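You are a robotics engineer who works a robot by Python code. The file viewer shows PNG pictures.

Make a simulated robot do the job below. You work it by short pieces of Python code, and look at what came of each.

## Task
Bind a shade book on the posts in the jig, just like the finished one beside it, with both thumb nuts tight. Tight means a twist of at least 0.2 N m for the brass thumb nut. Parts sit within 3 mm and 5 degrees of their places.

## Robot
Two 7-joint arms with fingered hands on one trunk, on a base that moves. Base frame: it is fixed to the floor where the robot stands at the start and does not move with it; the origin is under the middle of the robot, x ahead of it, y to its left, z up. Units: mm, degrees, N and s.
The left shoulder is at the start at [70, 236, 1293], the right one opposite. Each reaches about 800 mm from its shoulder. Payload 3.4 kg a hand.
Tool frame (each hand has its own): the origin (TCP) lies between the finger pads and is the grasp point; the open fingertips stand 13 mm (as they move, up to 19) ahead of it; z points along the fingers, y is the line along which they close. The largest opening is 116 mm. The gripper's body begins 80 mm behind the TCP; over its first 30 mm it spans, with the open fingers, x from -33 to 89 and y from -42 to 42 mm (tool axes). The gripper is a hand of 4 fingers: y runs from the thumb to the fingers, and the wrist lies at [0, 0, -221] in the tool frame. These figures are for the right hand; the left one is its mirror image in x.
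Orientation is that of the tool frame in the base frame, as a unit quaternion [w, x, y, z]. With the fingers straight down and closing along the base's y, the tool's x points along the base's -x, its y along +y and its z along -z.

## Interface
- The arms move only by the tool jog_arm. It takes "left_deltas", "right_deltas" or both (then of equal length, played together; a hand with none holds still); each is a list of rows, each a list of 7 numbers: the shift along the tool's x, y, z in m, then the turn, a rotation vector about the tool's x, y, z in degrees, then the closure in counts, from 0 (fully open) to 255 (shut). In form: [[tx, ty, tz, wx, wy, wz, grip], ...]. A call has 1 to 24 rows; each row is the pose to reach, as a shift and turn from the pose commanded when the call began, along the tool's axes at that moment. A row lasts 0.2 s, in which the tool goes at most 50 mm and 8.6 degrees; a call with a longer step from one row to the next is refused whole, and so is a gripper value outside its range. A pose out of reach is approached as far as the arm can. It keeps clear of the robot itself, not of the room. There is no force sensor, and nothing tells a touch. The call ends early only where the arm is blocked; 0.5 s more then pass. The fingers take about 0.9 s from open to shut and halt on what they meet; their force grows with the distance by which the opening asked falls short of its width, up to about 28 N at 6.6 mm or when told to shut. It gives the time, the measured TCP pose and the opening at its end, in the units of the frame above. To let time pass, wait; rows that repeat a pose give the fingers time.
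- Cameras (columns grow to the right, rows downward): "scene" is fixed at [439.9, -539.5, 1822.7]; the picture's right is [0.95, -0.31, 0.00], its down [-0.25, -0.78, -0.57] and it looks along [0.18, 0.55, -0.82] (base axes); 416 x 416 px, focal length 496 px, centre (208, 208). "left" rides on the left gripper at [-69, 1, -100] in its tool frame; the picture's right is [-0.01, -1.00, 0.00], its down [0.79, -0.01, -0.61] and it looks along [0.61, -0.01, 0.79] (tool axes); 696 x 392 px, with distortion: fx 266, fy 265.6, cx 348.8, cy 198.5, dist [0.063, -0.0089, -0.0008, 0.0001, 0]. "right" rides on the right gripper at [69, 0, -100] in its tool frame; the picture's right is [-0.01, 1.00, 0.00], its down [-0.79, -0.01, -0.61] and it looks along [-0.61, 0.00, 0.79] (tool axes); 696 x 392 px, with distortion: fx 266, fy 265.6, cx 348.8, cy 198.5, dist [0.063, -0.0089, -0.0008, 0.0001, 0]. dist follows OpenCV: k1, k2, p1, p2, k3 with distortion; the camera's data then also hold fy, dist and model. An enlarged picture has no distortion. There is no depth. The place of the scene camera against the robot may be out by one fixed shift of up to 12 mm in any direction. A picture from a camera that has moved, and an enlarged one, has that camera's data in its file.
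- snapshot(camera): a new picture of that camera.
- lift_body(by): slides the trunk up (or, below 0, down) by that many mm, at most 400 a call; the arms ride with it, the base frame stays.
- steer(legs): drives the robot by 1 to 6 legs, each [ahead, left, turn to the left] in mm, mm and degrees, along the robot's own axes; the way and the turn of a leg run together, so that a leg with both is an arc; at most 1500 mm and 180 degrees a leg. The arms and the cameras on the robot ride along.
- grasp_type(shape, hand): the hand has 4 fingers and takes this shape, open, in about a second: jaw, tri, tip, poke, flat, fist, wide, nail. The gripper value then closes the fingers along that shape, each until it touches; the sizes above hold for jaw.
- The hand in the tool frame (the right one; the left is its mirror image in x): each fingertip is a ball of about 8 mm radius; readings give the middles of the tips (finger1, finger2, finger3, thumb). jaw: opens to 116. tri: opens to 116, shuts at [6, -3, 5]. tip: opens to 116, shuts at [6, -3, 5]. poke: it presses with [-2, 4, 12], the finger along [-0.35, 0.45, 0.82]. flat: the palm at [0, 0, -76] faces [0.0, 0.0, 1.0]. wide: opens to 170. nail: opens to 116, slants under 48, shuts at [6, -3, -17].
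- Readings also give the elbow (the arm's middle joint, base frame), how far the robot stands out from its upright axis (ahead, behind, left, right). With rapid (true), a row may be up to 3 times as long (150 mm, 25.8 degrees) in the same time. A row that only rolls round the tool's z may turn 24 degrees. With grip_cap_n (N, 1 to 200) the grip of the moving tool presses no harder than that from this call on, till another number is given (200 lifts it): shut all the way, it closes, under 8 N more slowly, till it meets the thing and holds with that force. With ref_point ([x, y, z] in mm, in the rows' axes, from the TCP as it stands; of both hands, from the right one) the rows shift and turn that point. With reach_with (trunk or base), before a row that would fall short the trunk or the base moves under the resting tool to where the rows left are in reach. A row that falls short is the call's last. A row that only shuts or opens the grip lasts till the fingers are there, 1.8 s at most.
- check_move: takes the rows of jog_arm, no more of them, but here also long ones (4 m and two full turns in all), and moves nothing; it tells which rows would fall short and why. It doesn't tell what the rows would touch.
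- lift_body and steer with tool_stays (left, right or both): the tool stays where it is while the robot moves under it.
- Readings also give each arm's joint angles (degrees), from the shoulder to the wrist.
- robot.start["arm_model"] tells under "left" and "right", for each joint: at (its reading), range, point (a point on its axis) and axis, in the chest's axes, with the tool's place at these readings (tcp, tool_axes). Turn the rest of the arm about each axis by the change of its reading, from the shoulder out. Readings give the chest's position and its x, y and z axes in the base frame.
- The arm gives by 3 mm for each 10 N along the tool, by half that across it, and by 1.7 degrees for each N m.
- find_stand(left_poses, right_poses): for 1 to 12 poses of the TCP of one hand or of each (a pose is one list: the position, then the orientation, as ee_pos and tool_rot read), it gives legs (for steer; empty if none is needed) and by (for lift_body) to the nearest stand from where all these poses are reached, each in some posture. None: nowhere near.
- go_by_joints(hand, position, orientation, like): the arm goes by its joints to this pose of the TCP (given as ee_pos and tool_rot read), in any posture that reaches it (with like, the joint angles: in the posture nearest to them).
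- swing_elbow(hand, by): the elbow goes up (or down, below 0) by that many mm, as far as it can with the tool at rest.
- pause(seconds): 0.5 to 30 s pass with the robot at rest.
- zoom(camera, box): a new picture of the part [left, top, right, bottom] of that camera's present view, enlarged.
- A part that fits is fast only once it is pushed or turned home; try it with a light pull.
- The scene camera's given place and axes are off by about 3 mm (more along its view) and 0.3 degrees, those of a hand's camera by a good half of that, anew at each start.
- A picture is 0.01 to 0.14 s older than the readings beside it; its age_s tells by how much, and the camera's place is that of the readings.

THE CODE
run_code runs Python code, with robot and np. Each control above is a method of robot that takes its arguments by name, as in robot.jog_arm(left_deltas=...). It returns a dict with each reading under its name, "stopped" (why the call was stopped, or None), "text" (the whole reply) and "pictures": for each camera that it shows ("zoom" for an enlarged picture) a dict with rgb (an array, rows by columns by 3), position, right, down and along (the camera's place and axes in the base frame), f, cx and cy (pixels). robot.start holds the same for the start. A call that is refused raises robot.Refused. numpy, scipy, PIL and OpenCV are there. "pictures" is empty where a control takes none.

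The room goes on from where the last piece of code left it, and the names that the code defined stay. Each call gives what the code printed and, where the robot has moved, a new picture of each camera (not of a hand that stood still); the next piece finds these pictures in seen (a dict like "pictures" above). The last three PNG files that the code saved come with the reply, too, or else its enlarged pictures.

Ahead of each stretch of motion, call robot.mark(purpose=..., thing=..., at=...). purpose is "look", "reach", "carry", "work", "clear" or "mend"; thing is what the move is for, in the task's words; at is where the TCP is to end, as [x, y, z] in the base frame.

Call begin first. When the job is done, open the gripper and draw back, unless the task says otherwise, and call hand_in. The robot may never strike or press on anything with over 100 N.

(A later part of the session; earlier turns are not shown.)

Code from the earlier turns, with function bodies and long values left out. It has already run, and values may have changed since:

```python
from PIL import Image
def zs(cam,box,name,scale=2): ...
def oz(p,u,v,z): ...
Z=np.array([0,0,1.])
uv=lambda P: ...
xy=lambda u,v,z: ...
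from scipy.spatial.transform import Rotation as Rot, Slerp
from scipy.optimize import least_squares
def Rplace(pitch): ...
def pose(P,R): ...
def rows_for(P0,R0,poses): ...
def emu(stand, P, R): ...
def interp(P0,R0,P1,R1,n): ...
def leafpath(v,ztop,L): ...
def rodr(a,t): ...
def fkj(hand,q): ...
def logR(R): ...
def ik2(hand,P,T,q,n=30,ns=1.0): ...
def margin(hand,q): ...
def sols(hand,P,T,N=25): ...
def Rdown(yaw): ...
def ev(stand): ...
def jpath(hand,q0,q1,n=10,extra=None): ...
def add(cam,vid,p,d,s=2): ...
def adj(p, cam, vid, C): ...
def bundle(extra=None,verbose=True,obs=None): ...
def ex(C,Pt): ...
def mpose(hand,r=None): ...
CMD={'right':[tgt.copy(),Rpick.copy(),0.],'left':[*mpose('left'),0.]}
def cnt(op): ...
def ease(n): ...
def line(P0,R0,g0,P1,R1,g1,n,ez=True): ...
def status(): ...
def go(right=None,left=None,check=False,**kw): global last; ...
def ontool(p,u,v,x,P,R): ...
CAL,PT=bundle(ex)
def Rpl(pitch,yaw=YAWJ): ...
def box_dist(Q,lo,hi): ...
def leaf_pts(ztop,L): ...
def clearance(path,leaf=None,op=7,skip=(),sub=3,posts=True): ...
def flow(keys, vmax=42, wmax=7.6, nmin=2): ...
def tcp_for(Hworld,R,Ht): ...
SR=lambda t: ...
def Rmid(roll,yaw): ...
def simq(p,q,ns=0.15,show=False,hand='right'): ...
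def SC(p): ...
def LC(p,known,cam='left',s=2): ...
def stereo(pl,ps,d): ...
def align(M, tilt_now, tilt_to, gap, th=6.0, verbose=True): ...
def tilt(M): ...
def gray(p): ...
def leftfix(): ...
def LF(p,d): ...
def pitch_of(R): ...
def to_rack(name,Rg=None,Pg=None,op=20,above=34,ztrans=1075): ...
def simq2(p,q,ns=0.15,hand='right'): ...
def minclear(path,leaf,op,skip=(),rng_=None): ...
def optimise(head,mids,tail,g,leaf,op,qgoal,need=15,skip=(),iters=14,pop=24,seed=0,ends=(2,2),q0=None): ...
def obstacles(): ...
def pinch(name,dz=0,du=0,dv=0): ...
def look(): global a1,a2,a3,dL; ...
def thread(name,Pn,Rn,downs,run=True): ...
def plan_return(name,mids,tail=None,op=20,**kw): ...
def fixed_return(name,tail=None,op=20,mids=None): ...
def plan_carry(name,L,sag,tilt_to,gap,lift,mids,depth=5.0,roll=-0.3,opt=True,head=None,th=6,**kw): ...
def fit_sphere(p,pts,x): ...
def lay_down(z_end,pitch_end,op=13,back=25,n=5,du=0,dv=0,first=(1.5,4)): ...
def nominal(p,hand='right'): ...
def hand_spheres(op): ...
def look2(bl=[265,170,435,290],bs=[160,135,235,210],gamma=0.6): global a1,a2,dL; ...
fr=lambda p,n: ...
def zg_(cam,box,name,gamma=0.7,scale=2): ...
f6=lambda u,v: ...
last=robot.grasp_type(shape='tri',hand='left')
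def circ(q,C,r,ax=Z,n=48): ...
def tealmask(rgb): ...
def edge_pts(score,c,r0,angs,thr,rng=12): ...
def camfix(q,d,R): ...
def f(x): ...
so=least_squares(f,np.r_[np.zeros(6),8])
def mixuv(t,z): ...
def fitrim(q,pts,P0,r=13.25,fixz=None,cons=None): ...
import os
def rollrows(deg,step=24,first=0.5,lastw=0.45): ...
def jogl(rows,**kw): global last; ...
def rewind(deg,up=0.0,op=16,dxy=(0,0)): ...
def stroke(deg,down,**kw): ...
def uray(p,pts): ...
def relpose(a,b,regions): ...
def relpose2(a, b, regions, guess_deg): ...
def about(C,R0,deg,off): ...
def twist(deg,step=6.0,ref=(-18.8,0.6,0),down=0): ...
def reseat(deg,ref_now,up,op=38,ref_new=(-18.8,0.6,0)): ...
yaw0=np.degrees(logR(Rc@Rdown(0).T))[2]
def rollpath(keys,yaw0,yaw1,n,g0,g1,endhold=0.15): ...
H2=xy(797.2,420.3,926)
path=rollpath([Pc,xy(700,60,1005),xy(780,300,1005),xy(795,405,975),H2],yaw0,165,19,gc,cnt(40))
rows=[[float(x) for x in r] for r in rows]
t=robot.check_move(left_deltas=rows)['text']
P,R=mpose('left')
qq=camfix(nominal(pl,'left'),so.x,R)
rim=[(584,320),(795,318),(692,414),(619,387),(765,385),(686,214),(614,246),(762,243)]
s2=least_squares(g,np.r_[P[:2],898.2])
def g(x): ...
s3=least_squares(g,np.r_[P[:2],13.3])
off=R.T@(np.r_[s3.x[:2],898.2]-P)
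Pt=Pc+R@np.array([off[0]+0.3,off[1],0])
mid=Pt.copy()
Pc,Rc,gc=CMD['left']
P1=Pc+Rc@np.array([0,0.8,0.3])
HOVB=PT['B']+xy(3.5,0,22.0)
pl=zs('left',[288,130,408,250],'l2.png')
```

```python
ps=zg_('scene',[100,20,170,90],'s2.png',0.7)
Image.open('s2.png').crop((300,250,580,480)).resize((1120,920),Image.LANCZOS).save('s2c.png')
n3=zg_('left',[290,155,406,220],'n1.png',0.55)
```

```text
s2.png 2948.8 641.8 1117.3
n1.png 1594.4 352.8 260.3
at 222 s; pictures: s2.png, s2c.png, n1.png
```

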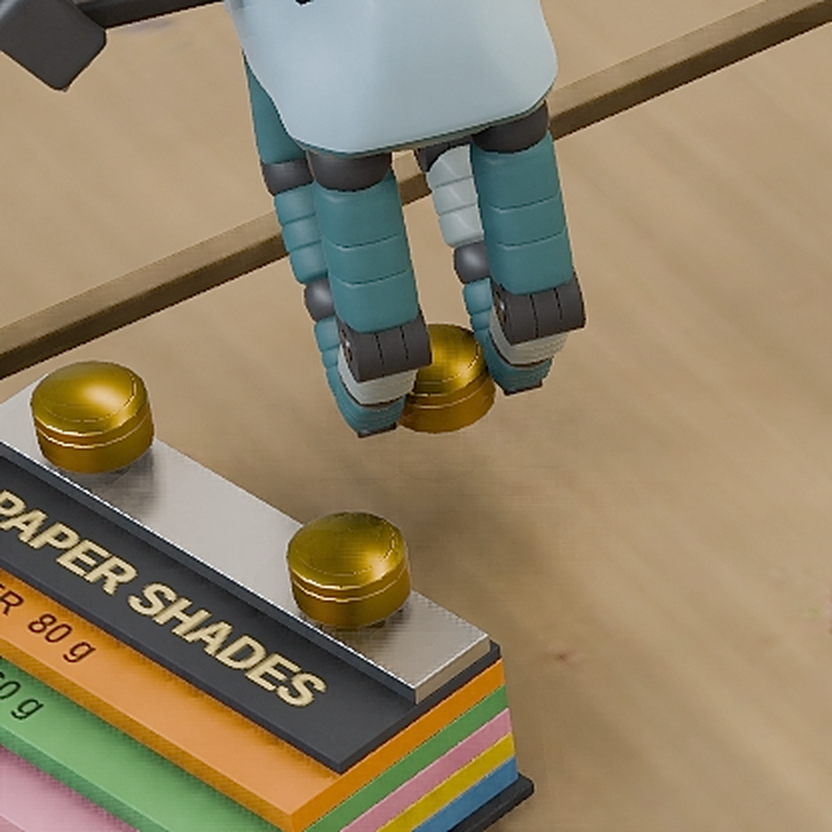

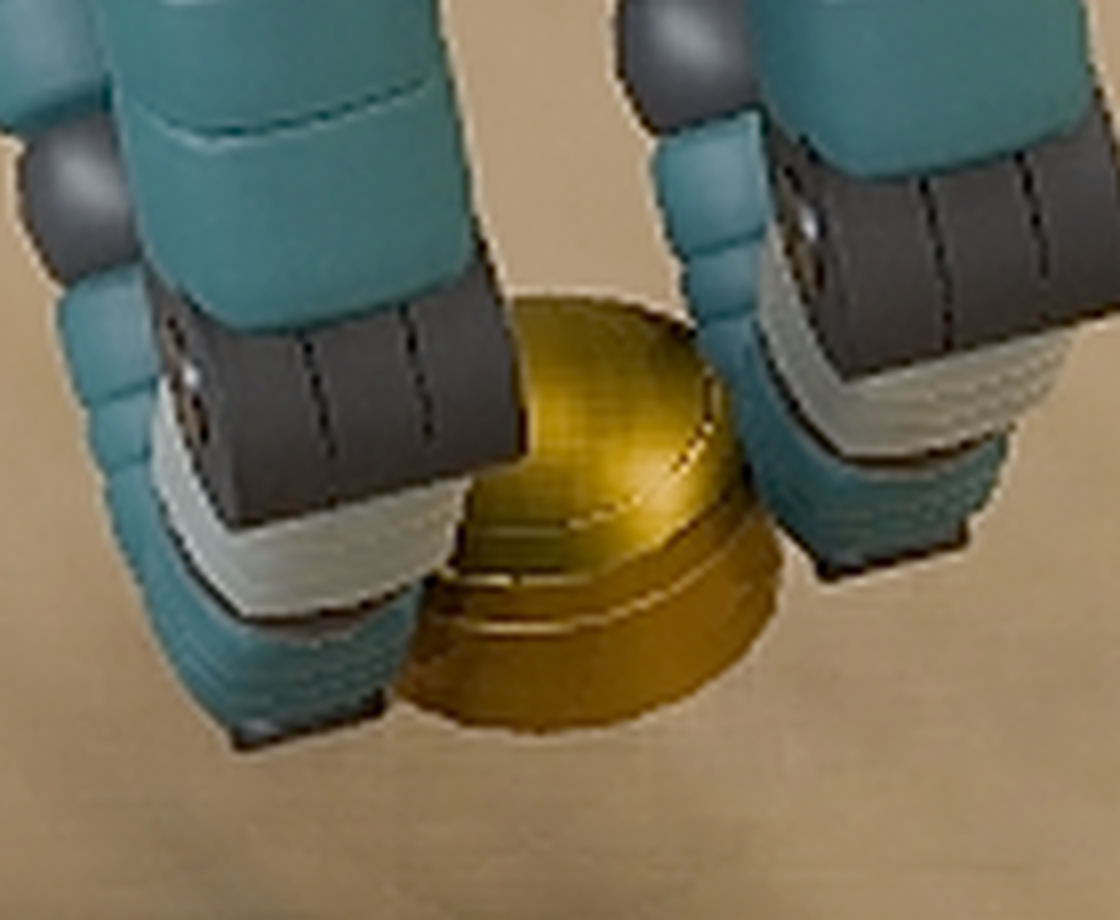

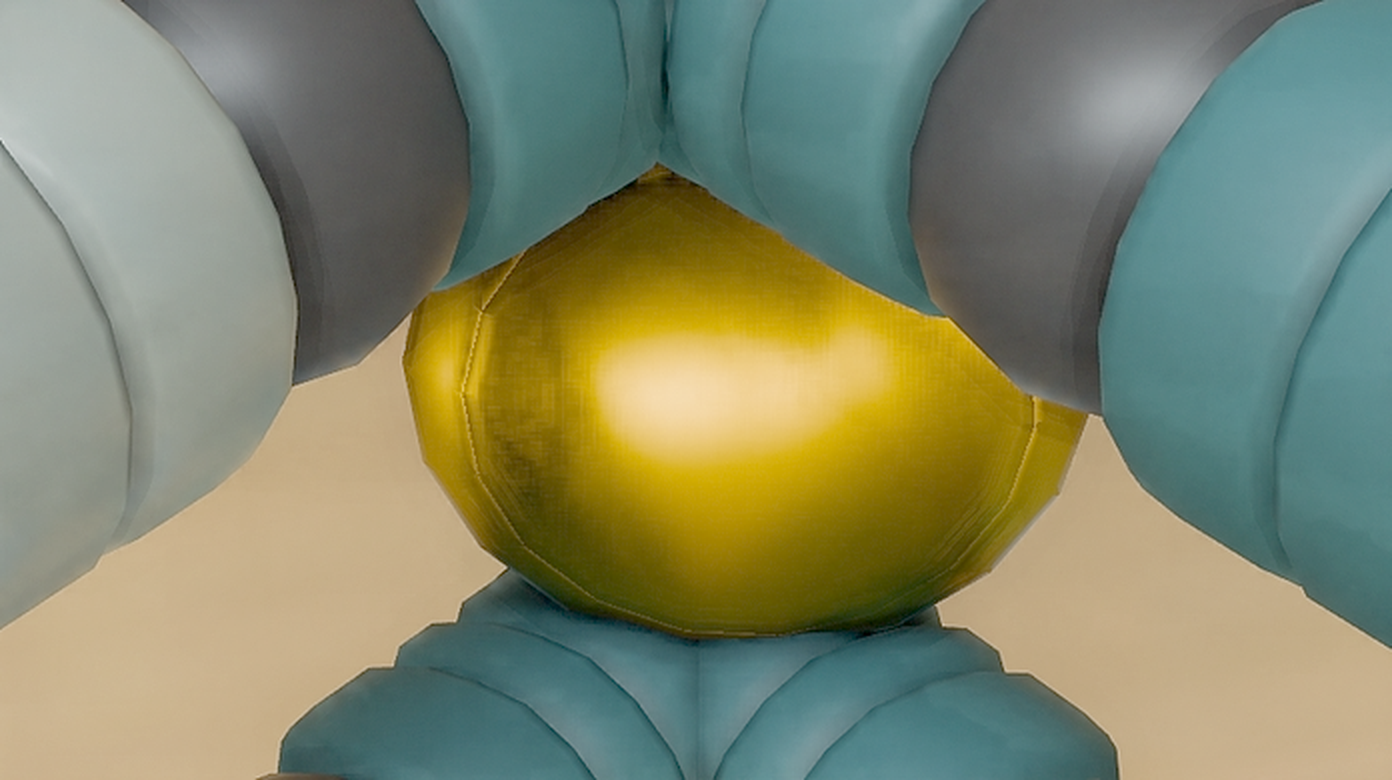

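```python
psB=robot.zoom(camera='scene',box=[165,135,235,205])['pictures']['zoom']
Btip=oz(SC(psB),539,549.5,952.1);print(uv(Btip))
Pc,Rc,gc=CMD['left']
HOVB=Btip+xy(3.2,0,19.5)+Rc@np.array([0,2.0,0])
print(uv(HOVB))
a=uv(Pc);b=uv(HOVB)
path=flow([(Pc,Rc,255),(mixuv(0.03,955),Rc,255),(mixuv(0.22,1000),Rc,255),(mixuv(0.85,1003),Rc,255),(mixuv(0.98,992),Rc,255),(HOVB,Rc,255)],vmax=42)
simq(path,last['left_joint angles'],hand='left')
robot.mark(purpose='carry',thing='second brass thumb nut',at=HOVB.tolist())
if go(left=path,check=True):
    go(left=path);print(last['left_fingertips'])
    n3=zg_('left',[290,155,406,220],'n1.png',0.55)
    prB=zg_('right',[340,75,456,140],'r1.png',0.6)
    ps=zg_('scene',[165,135,235,205],'s1.png',0.6)
    Image.open('s1.png').crop((410,400,690,630)).resize((1120,920),Image.LANCZOS).save('s1c.png')
    os.utime('n1.png');os.utime('r1.png')
```

```text
[ 661.6 -105.5  952.1]
[ 664.2 -107.4  971.6]
rows 16 err 0.0 margin 15 maxstep 13 end [  77.9   30.2  -92.7   92.7 -100.9   81.8  156.9]
every row is in reach
right uv [ 475.4  -62.5 1008.3] err [ 0.4 -0.5  0.3] rot err [0.13, 0.28, 0.3] open 115.8 q [4.3, 16.5, -89.9, 124.5, -58.8, -81.6, 66.8]
left uv [ 663.1 -106.1  973.2] err [-1.1  1.3  1.6] rot err [-0.03, -0.11, 0.15] open 0.0 q [77.8, 30.7, -92.4, 93.7, -101.4, 82.1, 157.7]
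t 227.0 stopped None chest [191.1, 14.3, 1295.3]
[[-18.7, 3.4, 5.1], [18.5, 3.1, 2.3], [18.9, -2.7, 2.4], [-19.2, -1.1, 1.1]]
n1.png 1594.4 352.8 260.3
r1.png 1614.1 53.5 740.0
s1.png 2948.8 255.5 433.8
at 227 s; pictures: scene, left, n1.png, r1.png, s1c.png
```

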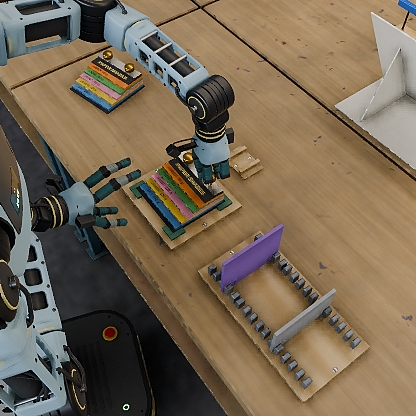

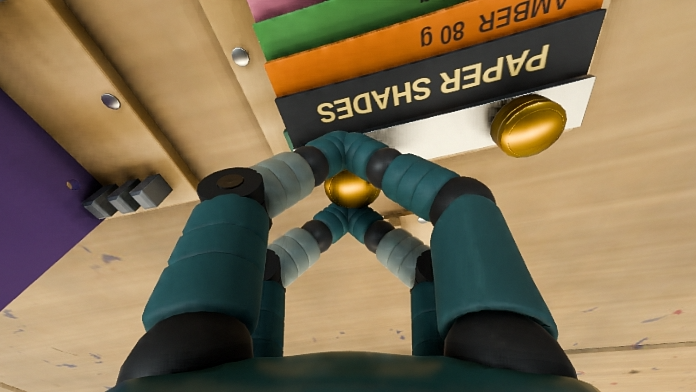

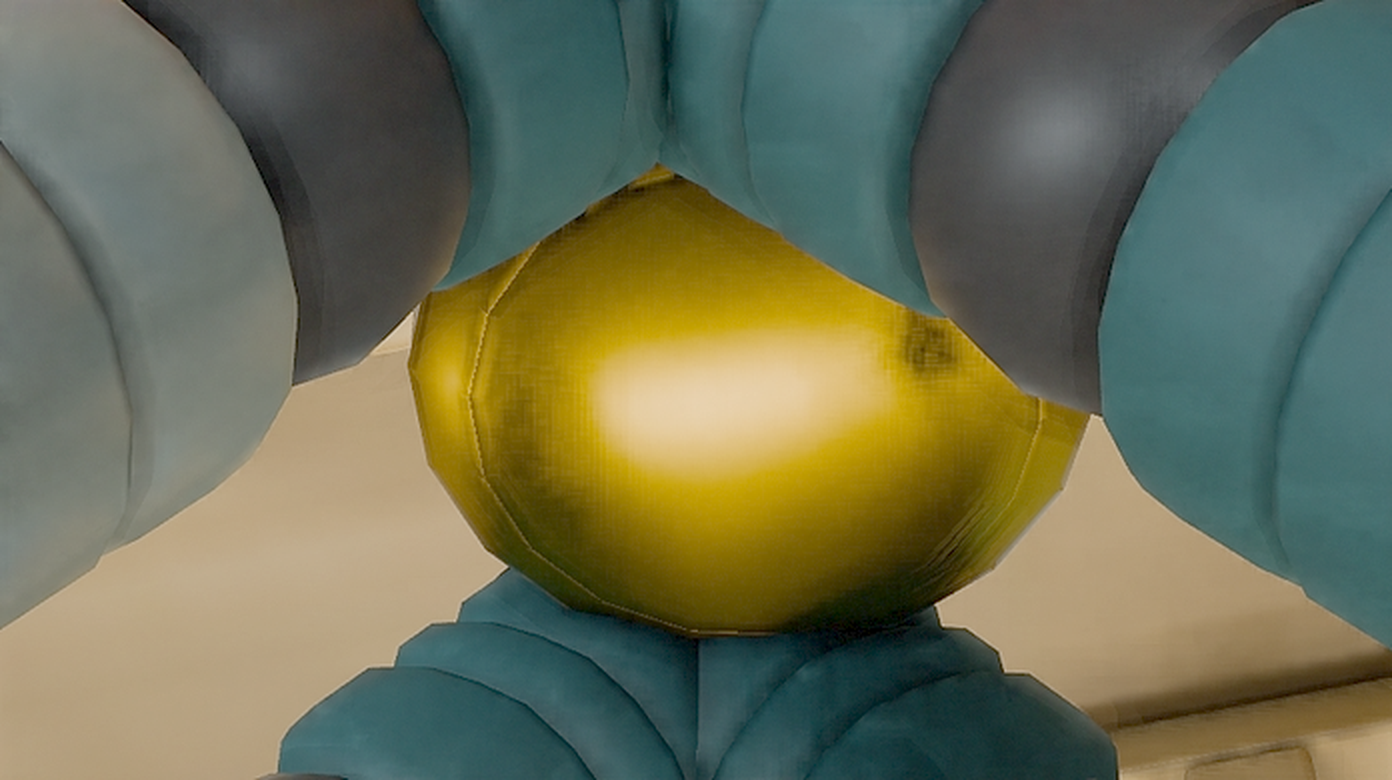

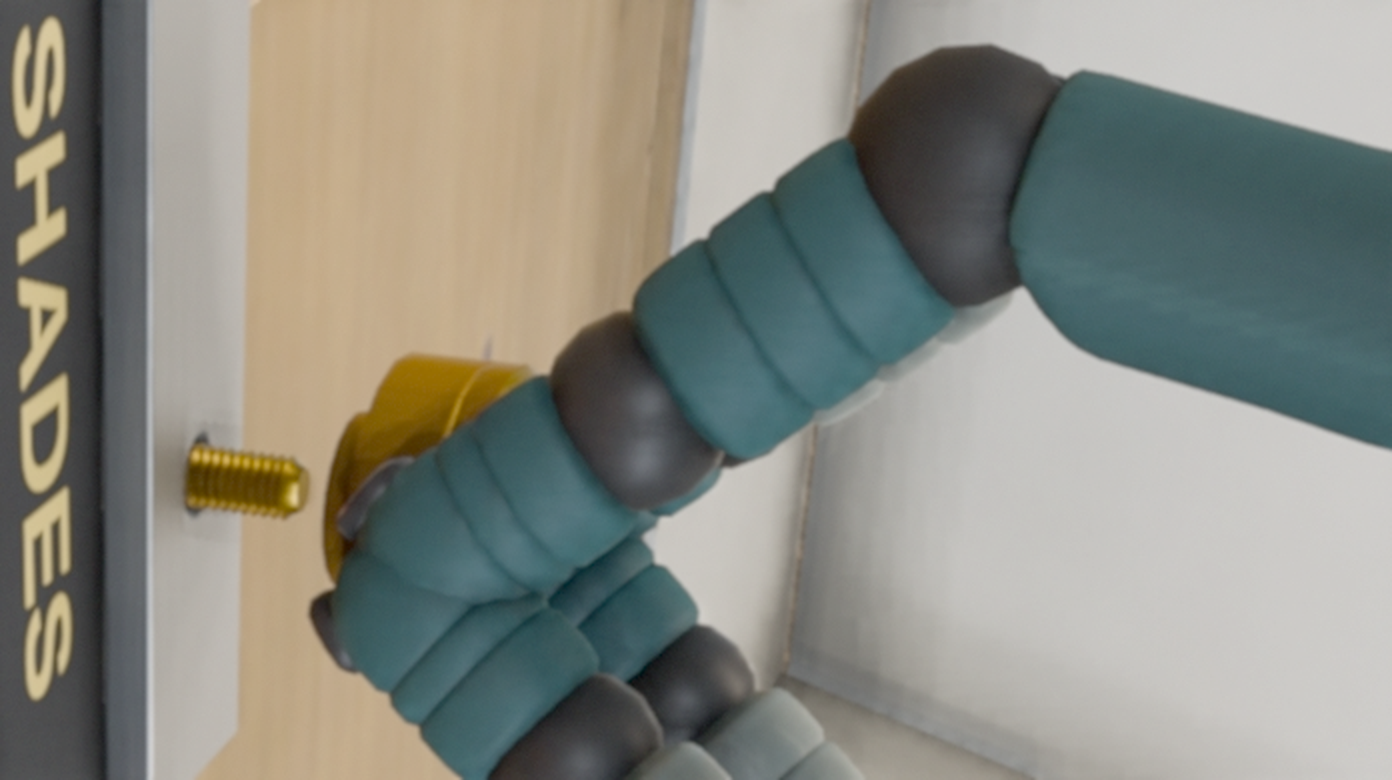

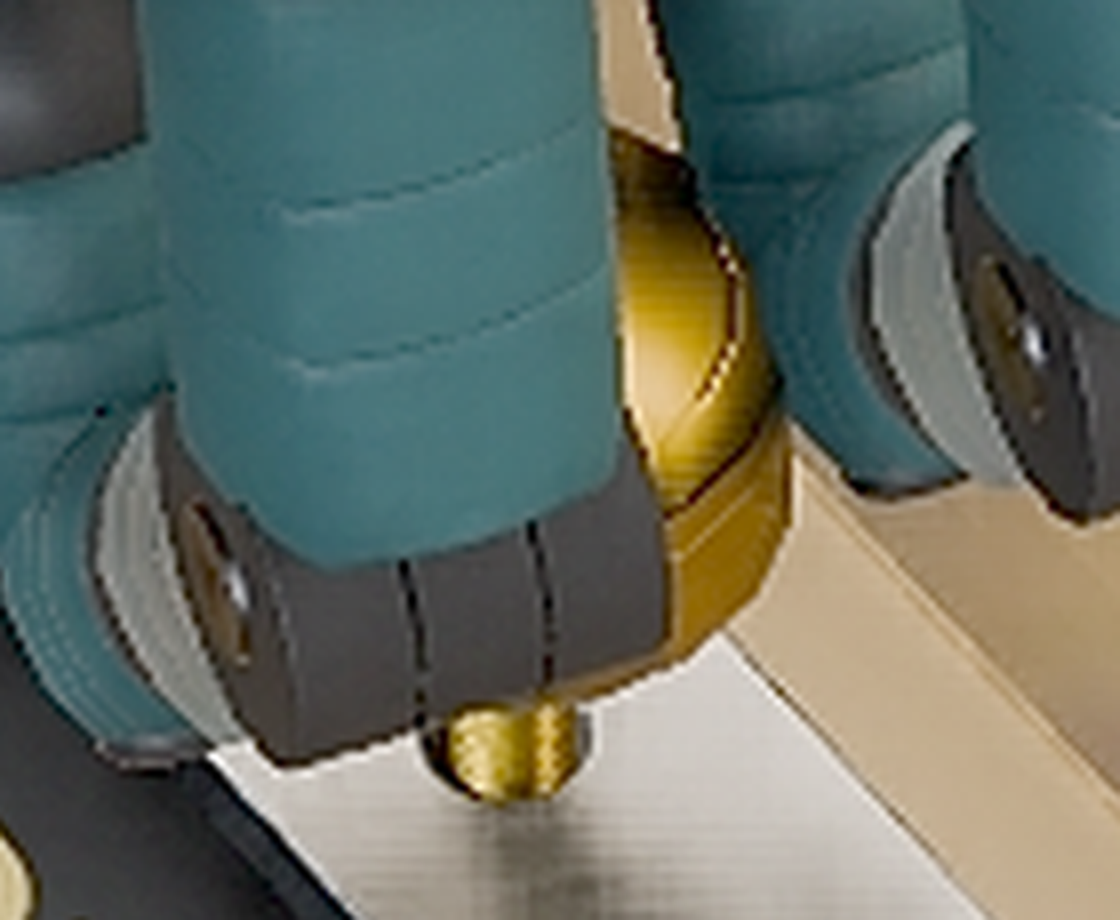

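```python
pts=[(410+X/4,400+Y/4) for X,Y in [(585,699),(680,664),(755,602),(790,530)]]
q=SC(ps);Btip=oz(q,539,549.5,952.1)
los=(Btip-nominal(prB)['position'])[:2];los/=np.linalg.norm(los);perp=np.array([-los[1],los[0]])
P,R=mpose('left')
P0=np.r_[P[:2],P[2]-14.5+4.8]
for cons in (None,(Btip,perp,-0.65)):
    x,res=fitrim(q,pts,P0,cons=cons);print(uv(x),res,'offset',uv(x-Btip))
print(uv(np.r_[perp,0]))
```

```text
[ 660.1 -106.9  963.5] [-0.1  0.   0.2 -0.2 -0. ] offset [-1.5 -1.4 11.4]
[ 660.9 -105.9  962. ] [ 0.1  0.1  0.2 -0.2 -0.2 -1. ] offset [-0.7 -0.5  9.9]
[0.4 0.9 0. ]
at 227 s; pictures: none, as the robot has not moved
```

```python
Pc,Rc,gc=CMD['left']
P1=Pc+xy(0.6,0.45,-2.0);Pt=Pc+xy(0.6,0.45,-7.8)
robot.mark(purpose='carry',thing='second brass thumb nut',at=Pt.tolist())
go(left=[(P1,Rc,255)]+line(P1,Rc,255,Pt,Rc,255,3))
print(last['left_fingertips'])
n3=zg_('left',[290,155,406,220],'n1.png',0.55)
prB=zg_('right',[340,75,456,140],'r1.png',0.6)
```

```text
right uv [ 475.5  -62.6 1008.3] err [ 0.5 -0.6  0.3] rot err [0.13, 0.28, 0.3] open 115.8 q [4.3, 16.5, -89.9, 124.5, -58.8, -81.6, 66.8]
left uv [ 663.9 -108.1  964.6] err [-0.9 -1.1  0.8] rot err [-0.03, -0.11, 0.15] open 0.0 q [77.1, 30.3, -92.7, 92.9, -102.0, 81.4, 157.4]
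t 228.1 stopped None chest [191.2, 14.3, 1295.3]
[[-18.7, 3.4, 5.1], [18.5, 3.1, 2.3], [18.9, -2.7, 2.4], [-19.2, -1.1, 1.1]]
n1.png 1594.4 352.8 260.3
r1.png 1614.1 53.5 740.0
at 228 s; pictures: scene, left, n1.png, r1.png
```

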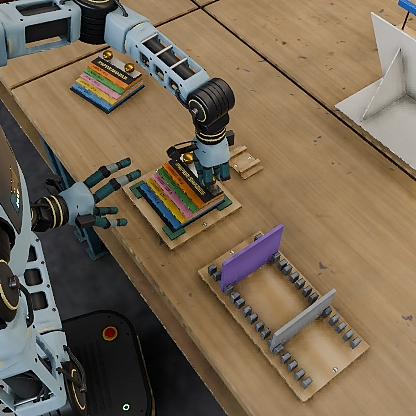

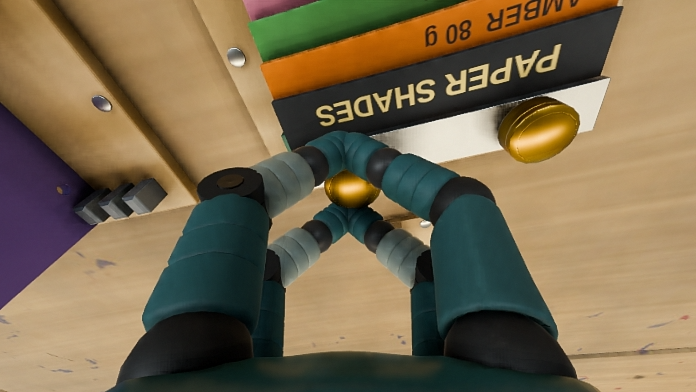

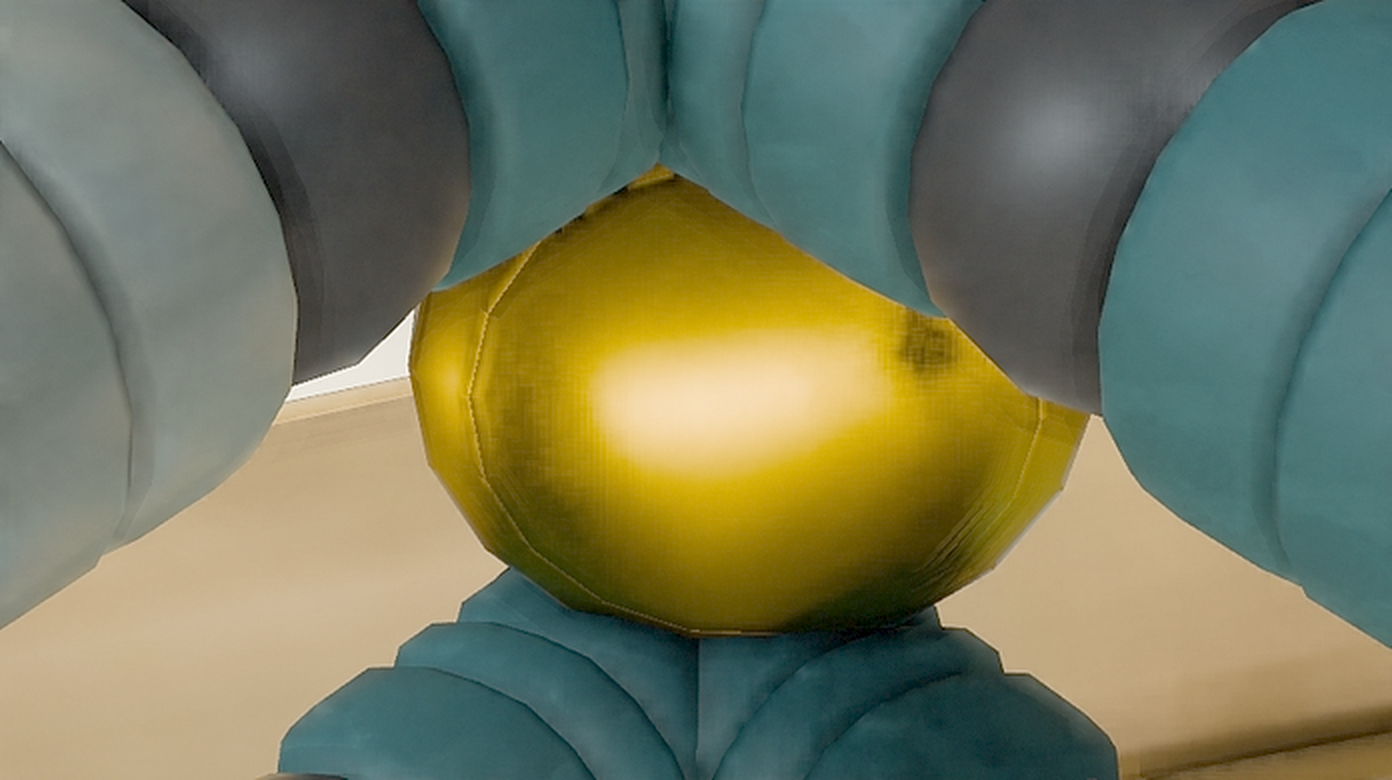

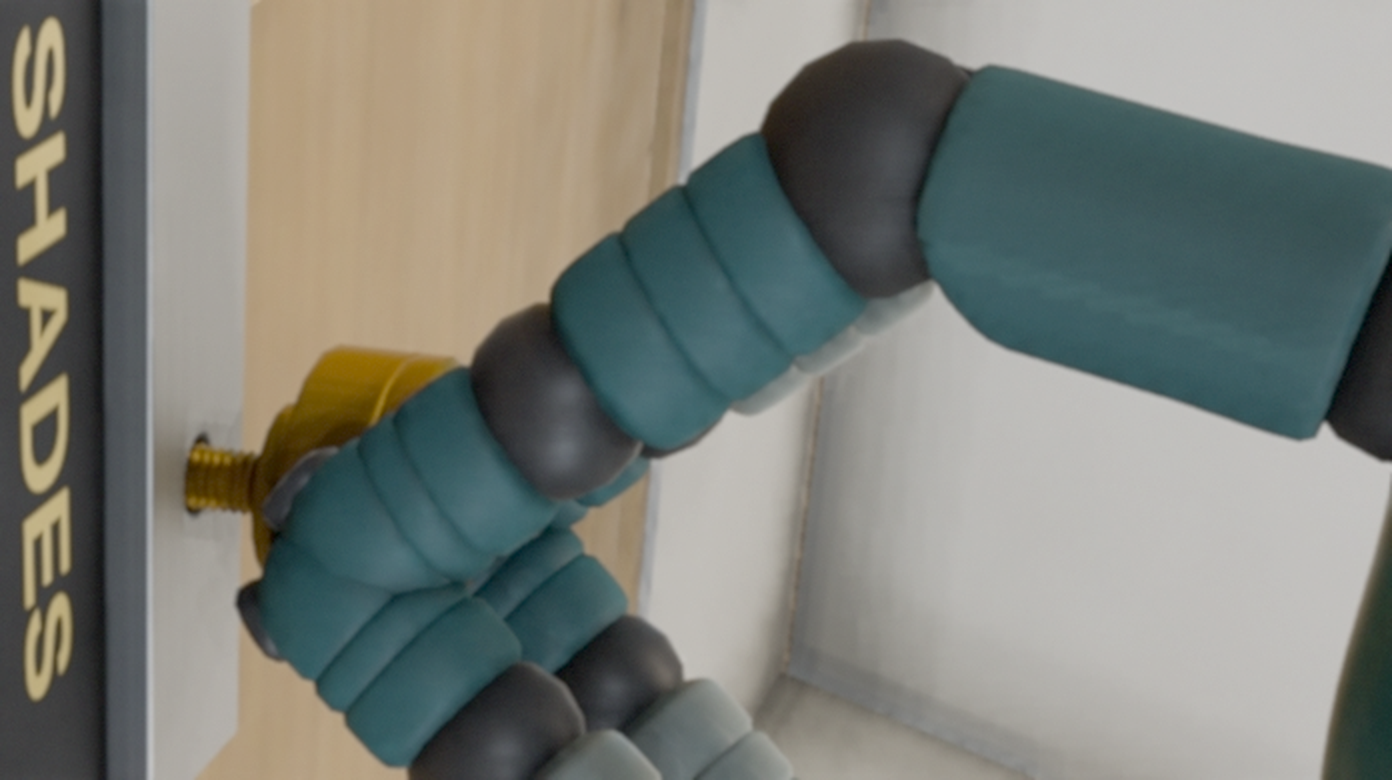

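```python
Pc,Rc,gc=CMD['left']
Pt=Pc+xy(0,0.2,-5.0)
robot.mark(purpose='carry',thing='second brass thumb nut',at=Pt.tolist())
go(left=line(Pc,Rc,255,Pt,Rc,255,3))
print(last['left_fingertips'], last['left joints allow a turn about the tool\'s z of'])
n3=zg_('left',[290,155,406,220],'n1.png',0.55)
prB=zg_('right',[340,75,456,140],'r1.png',0.6)
```

```text
right uv [ 474.7  -62.9 1006.9] err [-0.3 -0.9 -1.1] rot err [0.13, 0.28, 0.3] open 115.8 q [4.3, 16.5, -89.9, 124.5, -58.8, -81.6, 66.8]
left uv [ 664.3 -106.3  961. ] err [-0.5  0.4  2.2] rot err [-0.03, -0.11, 0.15] open 0.0 q [76.7, 30.3, -92.9, 92.7, -102.3, 80.9, 157.3]
t 228.9 stopped None chest [191.2, 14.2, 1295.4]
[[-18.7, 3.4, 5.1], [18.5, 3.1, 2.3], [18.9, -2.7, 2.4], [-19.2, -1.1, 1.1]] [330.0, -10.0]
n1.png 1594.4 352.8 260.3
r1.png 1614.1 53.5 740.0
at 229 s; pictures: scene, left, n1.png, r1.png
```

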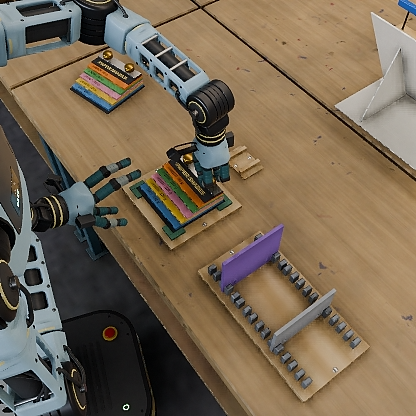

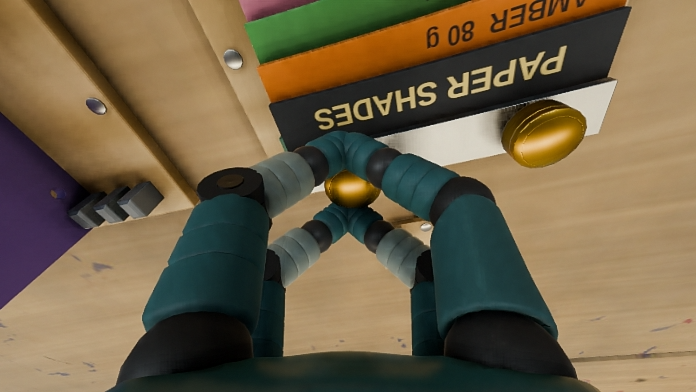

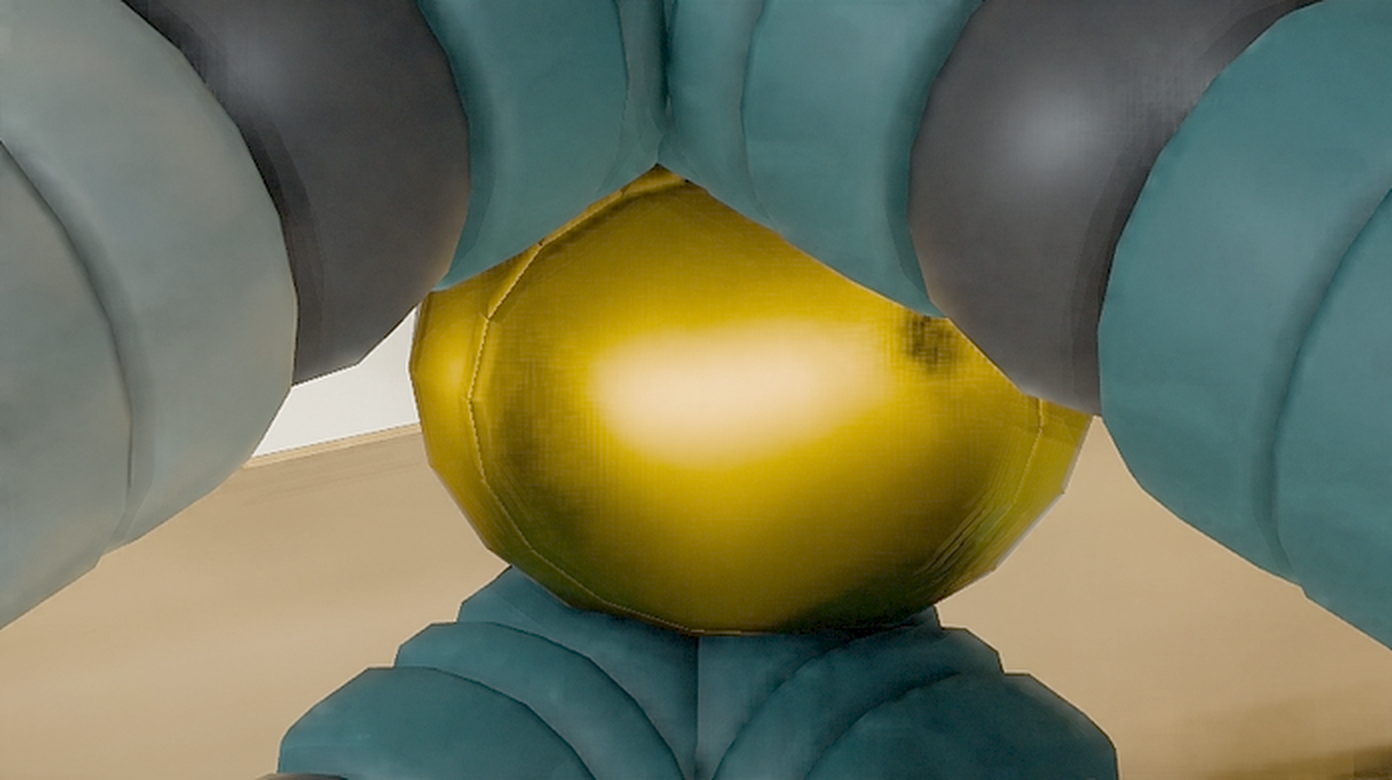

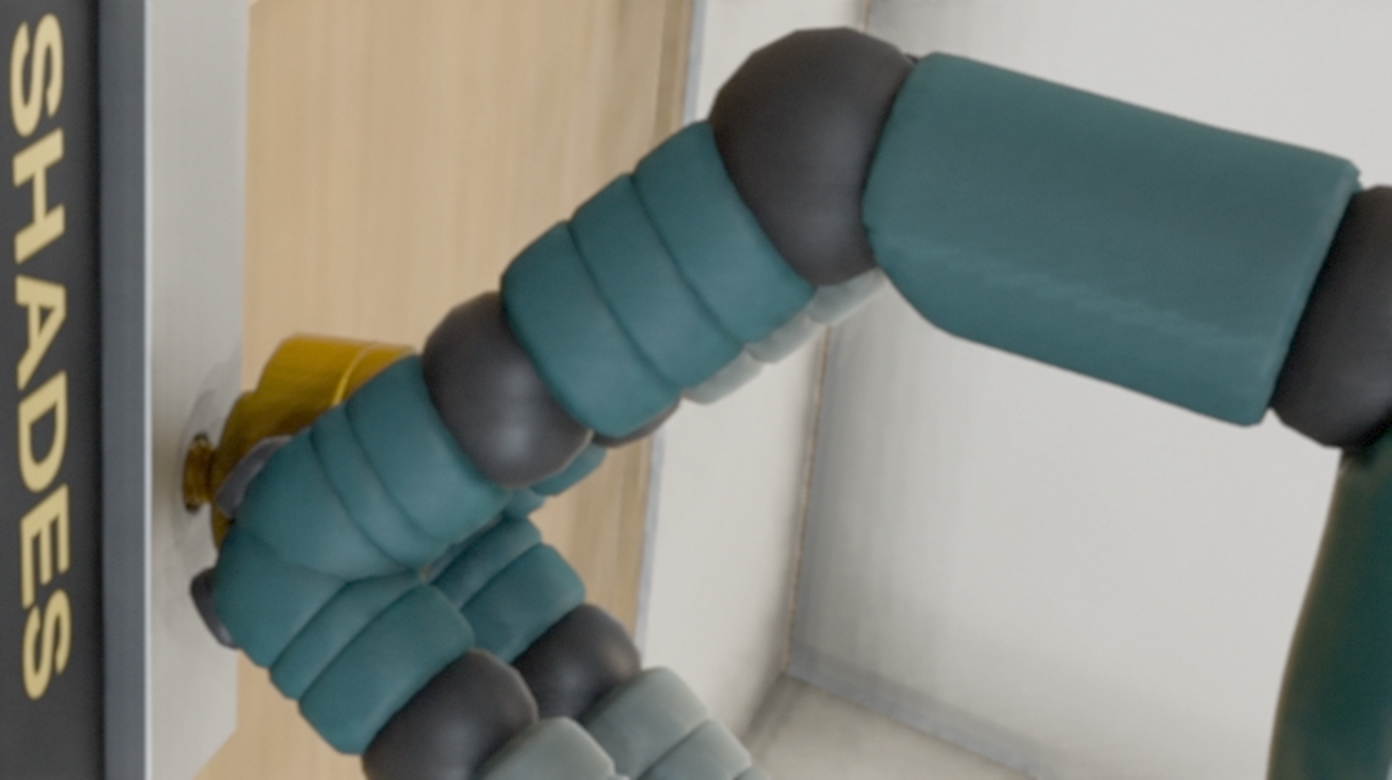

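```python
r=np.array([0.1,-2.2,0])
rows=[]
for a in rollrows(315):
    s=r-Rot.from_rotvec([0,0,np.radians(a)]).as_matrix()@r
    rows.append([s[0]/1000,s[1]/1000,0.0006*a/315,0,0,a,255])
CB=CMD['left'][0]+CMD['left'][1]@r;print(uv(CB))
robot.mark(purpose='work',thing='second brass thumb nut',at=(CMD['left'][0]-Z).tolist())
try: jogl(rows)
except robot.Refused as e:
    print('refused',e);jogl(rows,rapid=True)
n3=zg_('left',[290,155,406,220],'n1.png',0.55)
prB=zg_('right',[340,75,456,140],'r1.png',0.6)
```

```text
[ 665.5 -104.6  958.8]
right uv [ 474.5  -62.5 1006.9] err [-0.5 -0.5 -1.1] rot err [0.13, 0.28, 0.3] open 115.8 q [4.3, 16.5, -89.8, 124.4, -58.8, -81.6, 66.9]
left uv [ 665.7 -107.3  959. ] err [-0.9 -0.7  0.8] rot err [0.03, -0.34, 0.01] open 0.0 q [84.6, 29.1, -103.2, 92.1, -95.8, 74.3, -157.3]
t 232.4 stopped None chest [191.1, 15.0, 1296.3]
[[-18.7, 3.4, 5.1], [18.5, 3.1, 2.3], [18.9, -2.7, 2.4], [-19.2, -1.1, 1.1]]
n1.png 1594.4 352.8 260.3
r1.png 1614.1 53.5 740.0
at 232 s; pictures: scene, left, n1.png, r1.png
```

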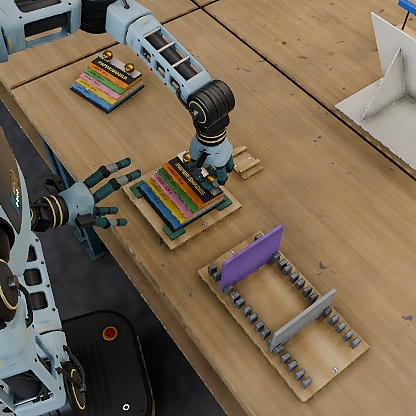

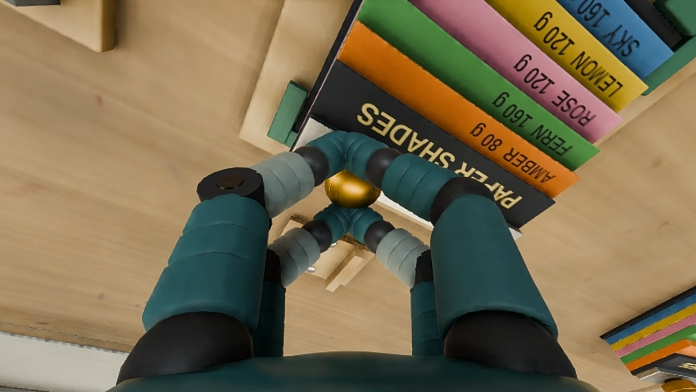

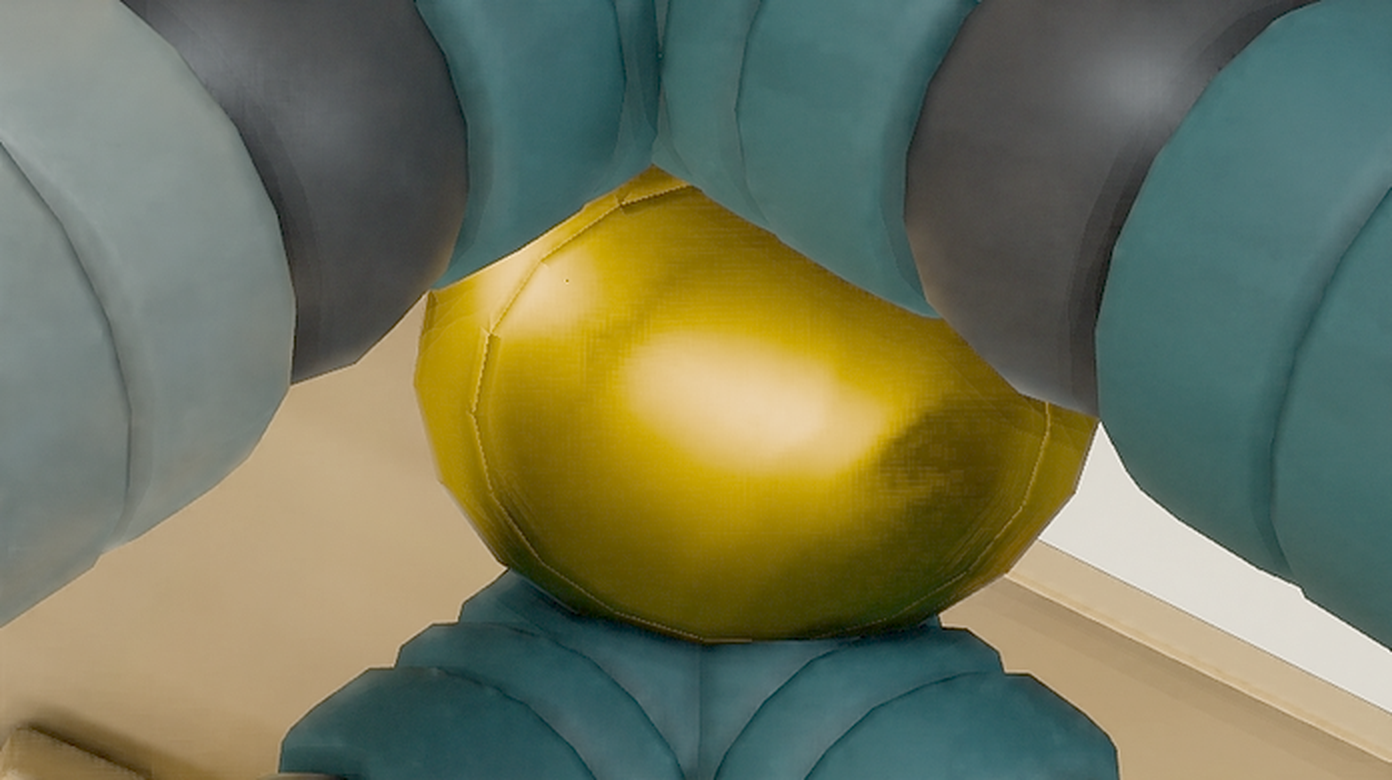

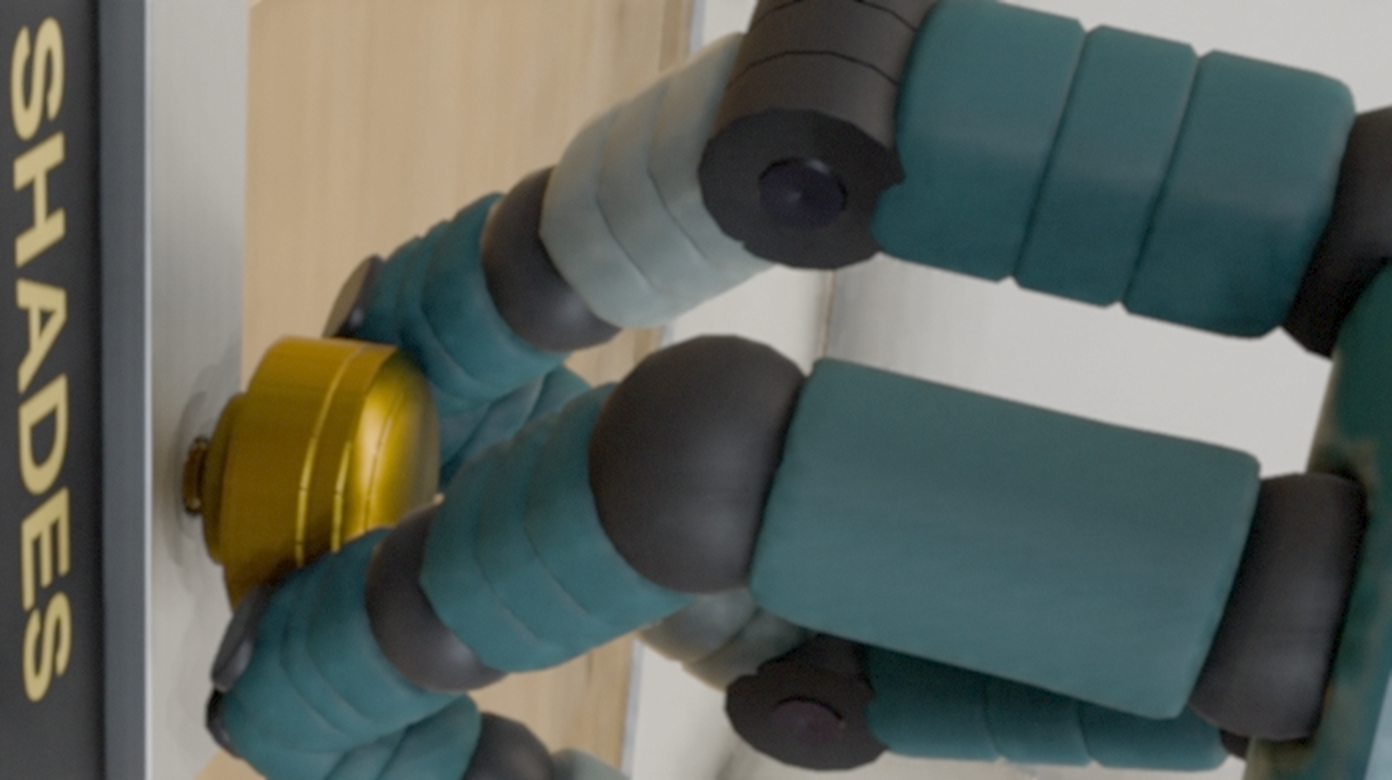

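```python
robot.mark(purpose='work',thing='second brass thumb nut',at=(CB-2*Z).tolist())
d=uv(CB-CMD['left'][0])
rewind(315,up=1.1,op=18,dxy=(d[0],d[1]))
n3=zg_('left',[290,155,406,220],'n0.png',0.55)
stroke(315,0.9)
prB=zg_('right',[340,75,456,140],'r0.png',0.6)
n3=zg_('left',[290,155,406,220],'n1.png',0.55)
```

```text
right uv [ 474.8  -62.7 1006.9] err [-0.2 -0.7 -1.1] rot err [0.13, 0.28, 0.3] open 115.8 q [4.3, 16.3, -89.8, 124.9, -58.7, -81.9, 66.3]
left uv [ 663.2 -104.8  958. ] err [-2.3 -0.2 -1.3] rot err [0.25, 0.04, -0.08] open 0.0 q [77.3, 30.3, -93.5, 92.6, -101.7, 80.9, 157.0]
t 237.4 stopped None chest [190.4, 15.7, 1292.5]
[[-18.5, 5.4, 4.3], [18.4, 4.1, 3.7], [19.2, -5.8, 3.9], [-19.0, -4.1, 3.2]]
n0.png 1594.4 352.8 260.3
right uv [ 475.1  -62.8 1006.7] err [ 0.1 -0.8 -1.3] rot err [0.13, 0.28, 0.3] open 115.8 q [4.3, 16.4, -89.9, 124.9, -58.7, -81.9, 66.4]
left uv [ 662.9 -104.7  958.4] err [-2.6 -0.1 -0. ] rot err [0.03, -0.34, -0.14] open 0.0 q [86.3, 29.4, -104.9, 93.3, -94.8, 73.5, -156.5]
t 241.8 stopped None chest [191.8, 15.2, 1292.1]
[[-19.2, 5.7, 4.9], [19.0, 2.5, 3.0], [18.4, -4.1, 3.4], [-19.0, -4.1, 3.2]]
r0.png 1614.1 53.5 740.0
n1.png 1594.4 352.8 260.3
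at 242 s; pictures: scene, n0.png, r0.png, n1.png
```

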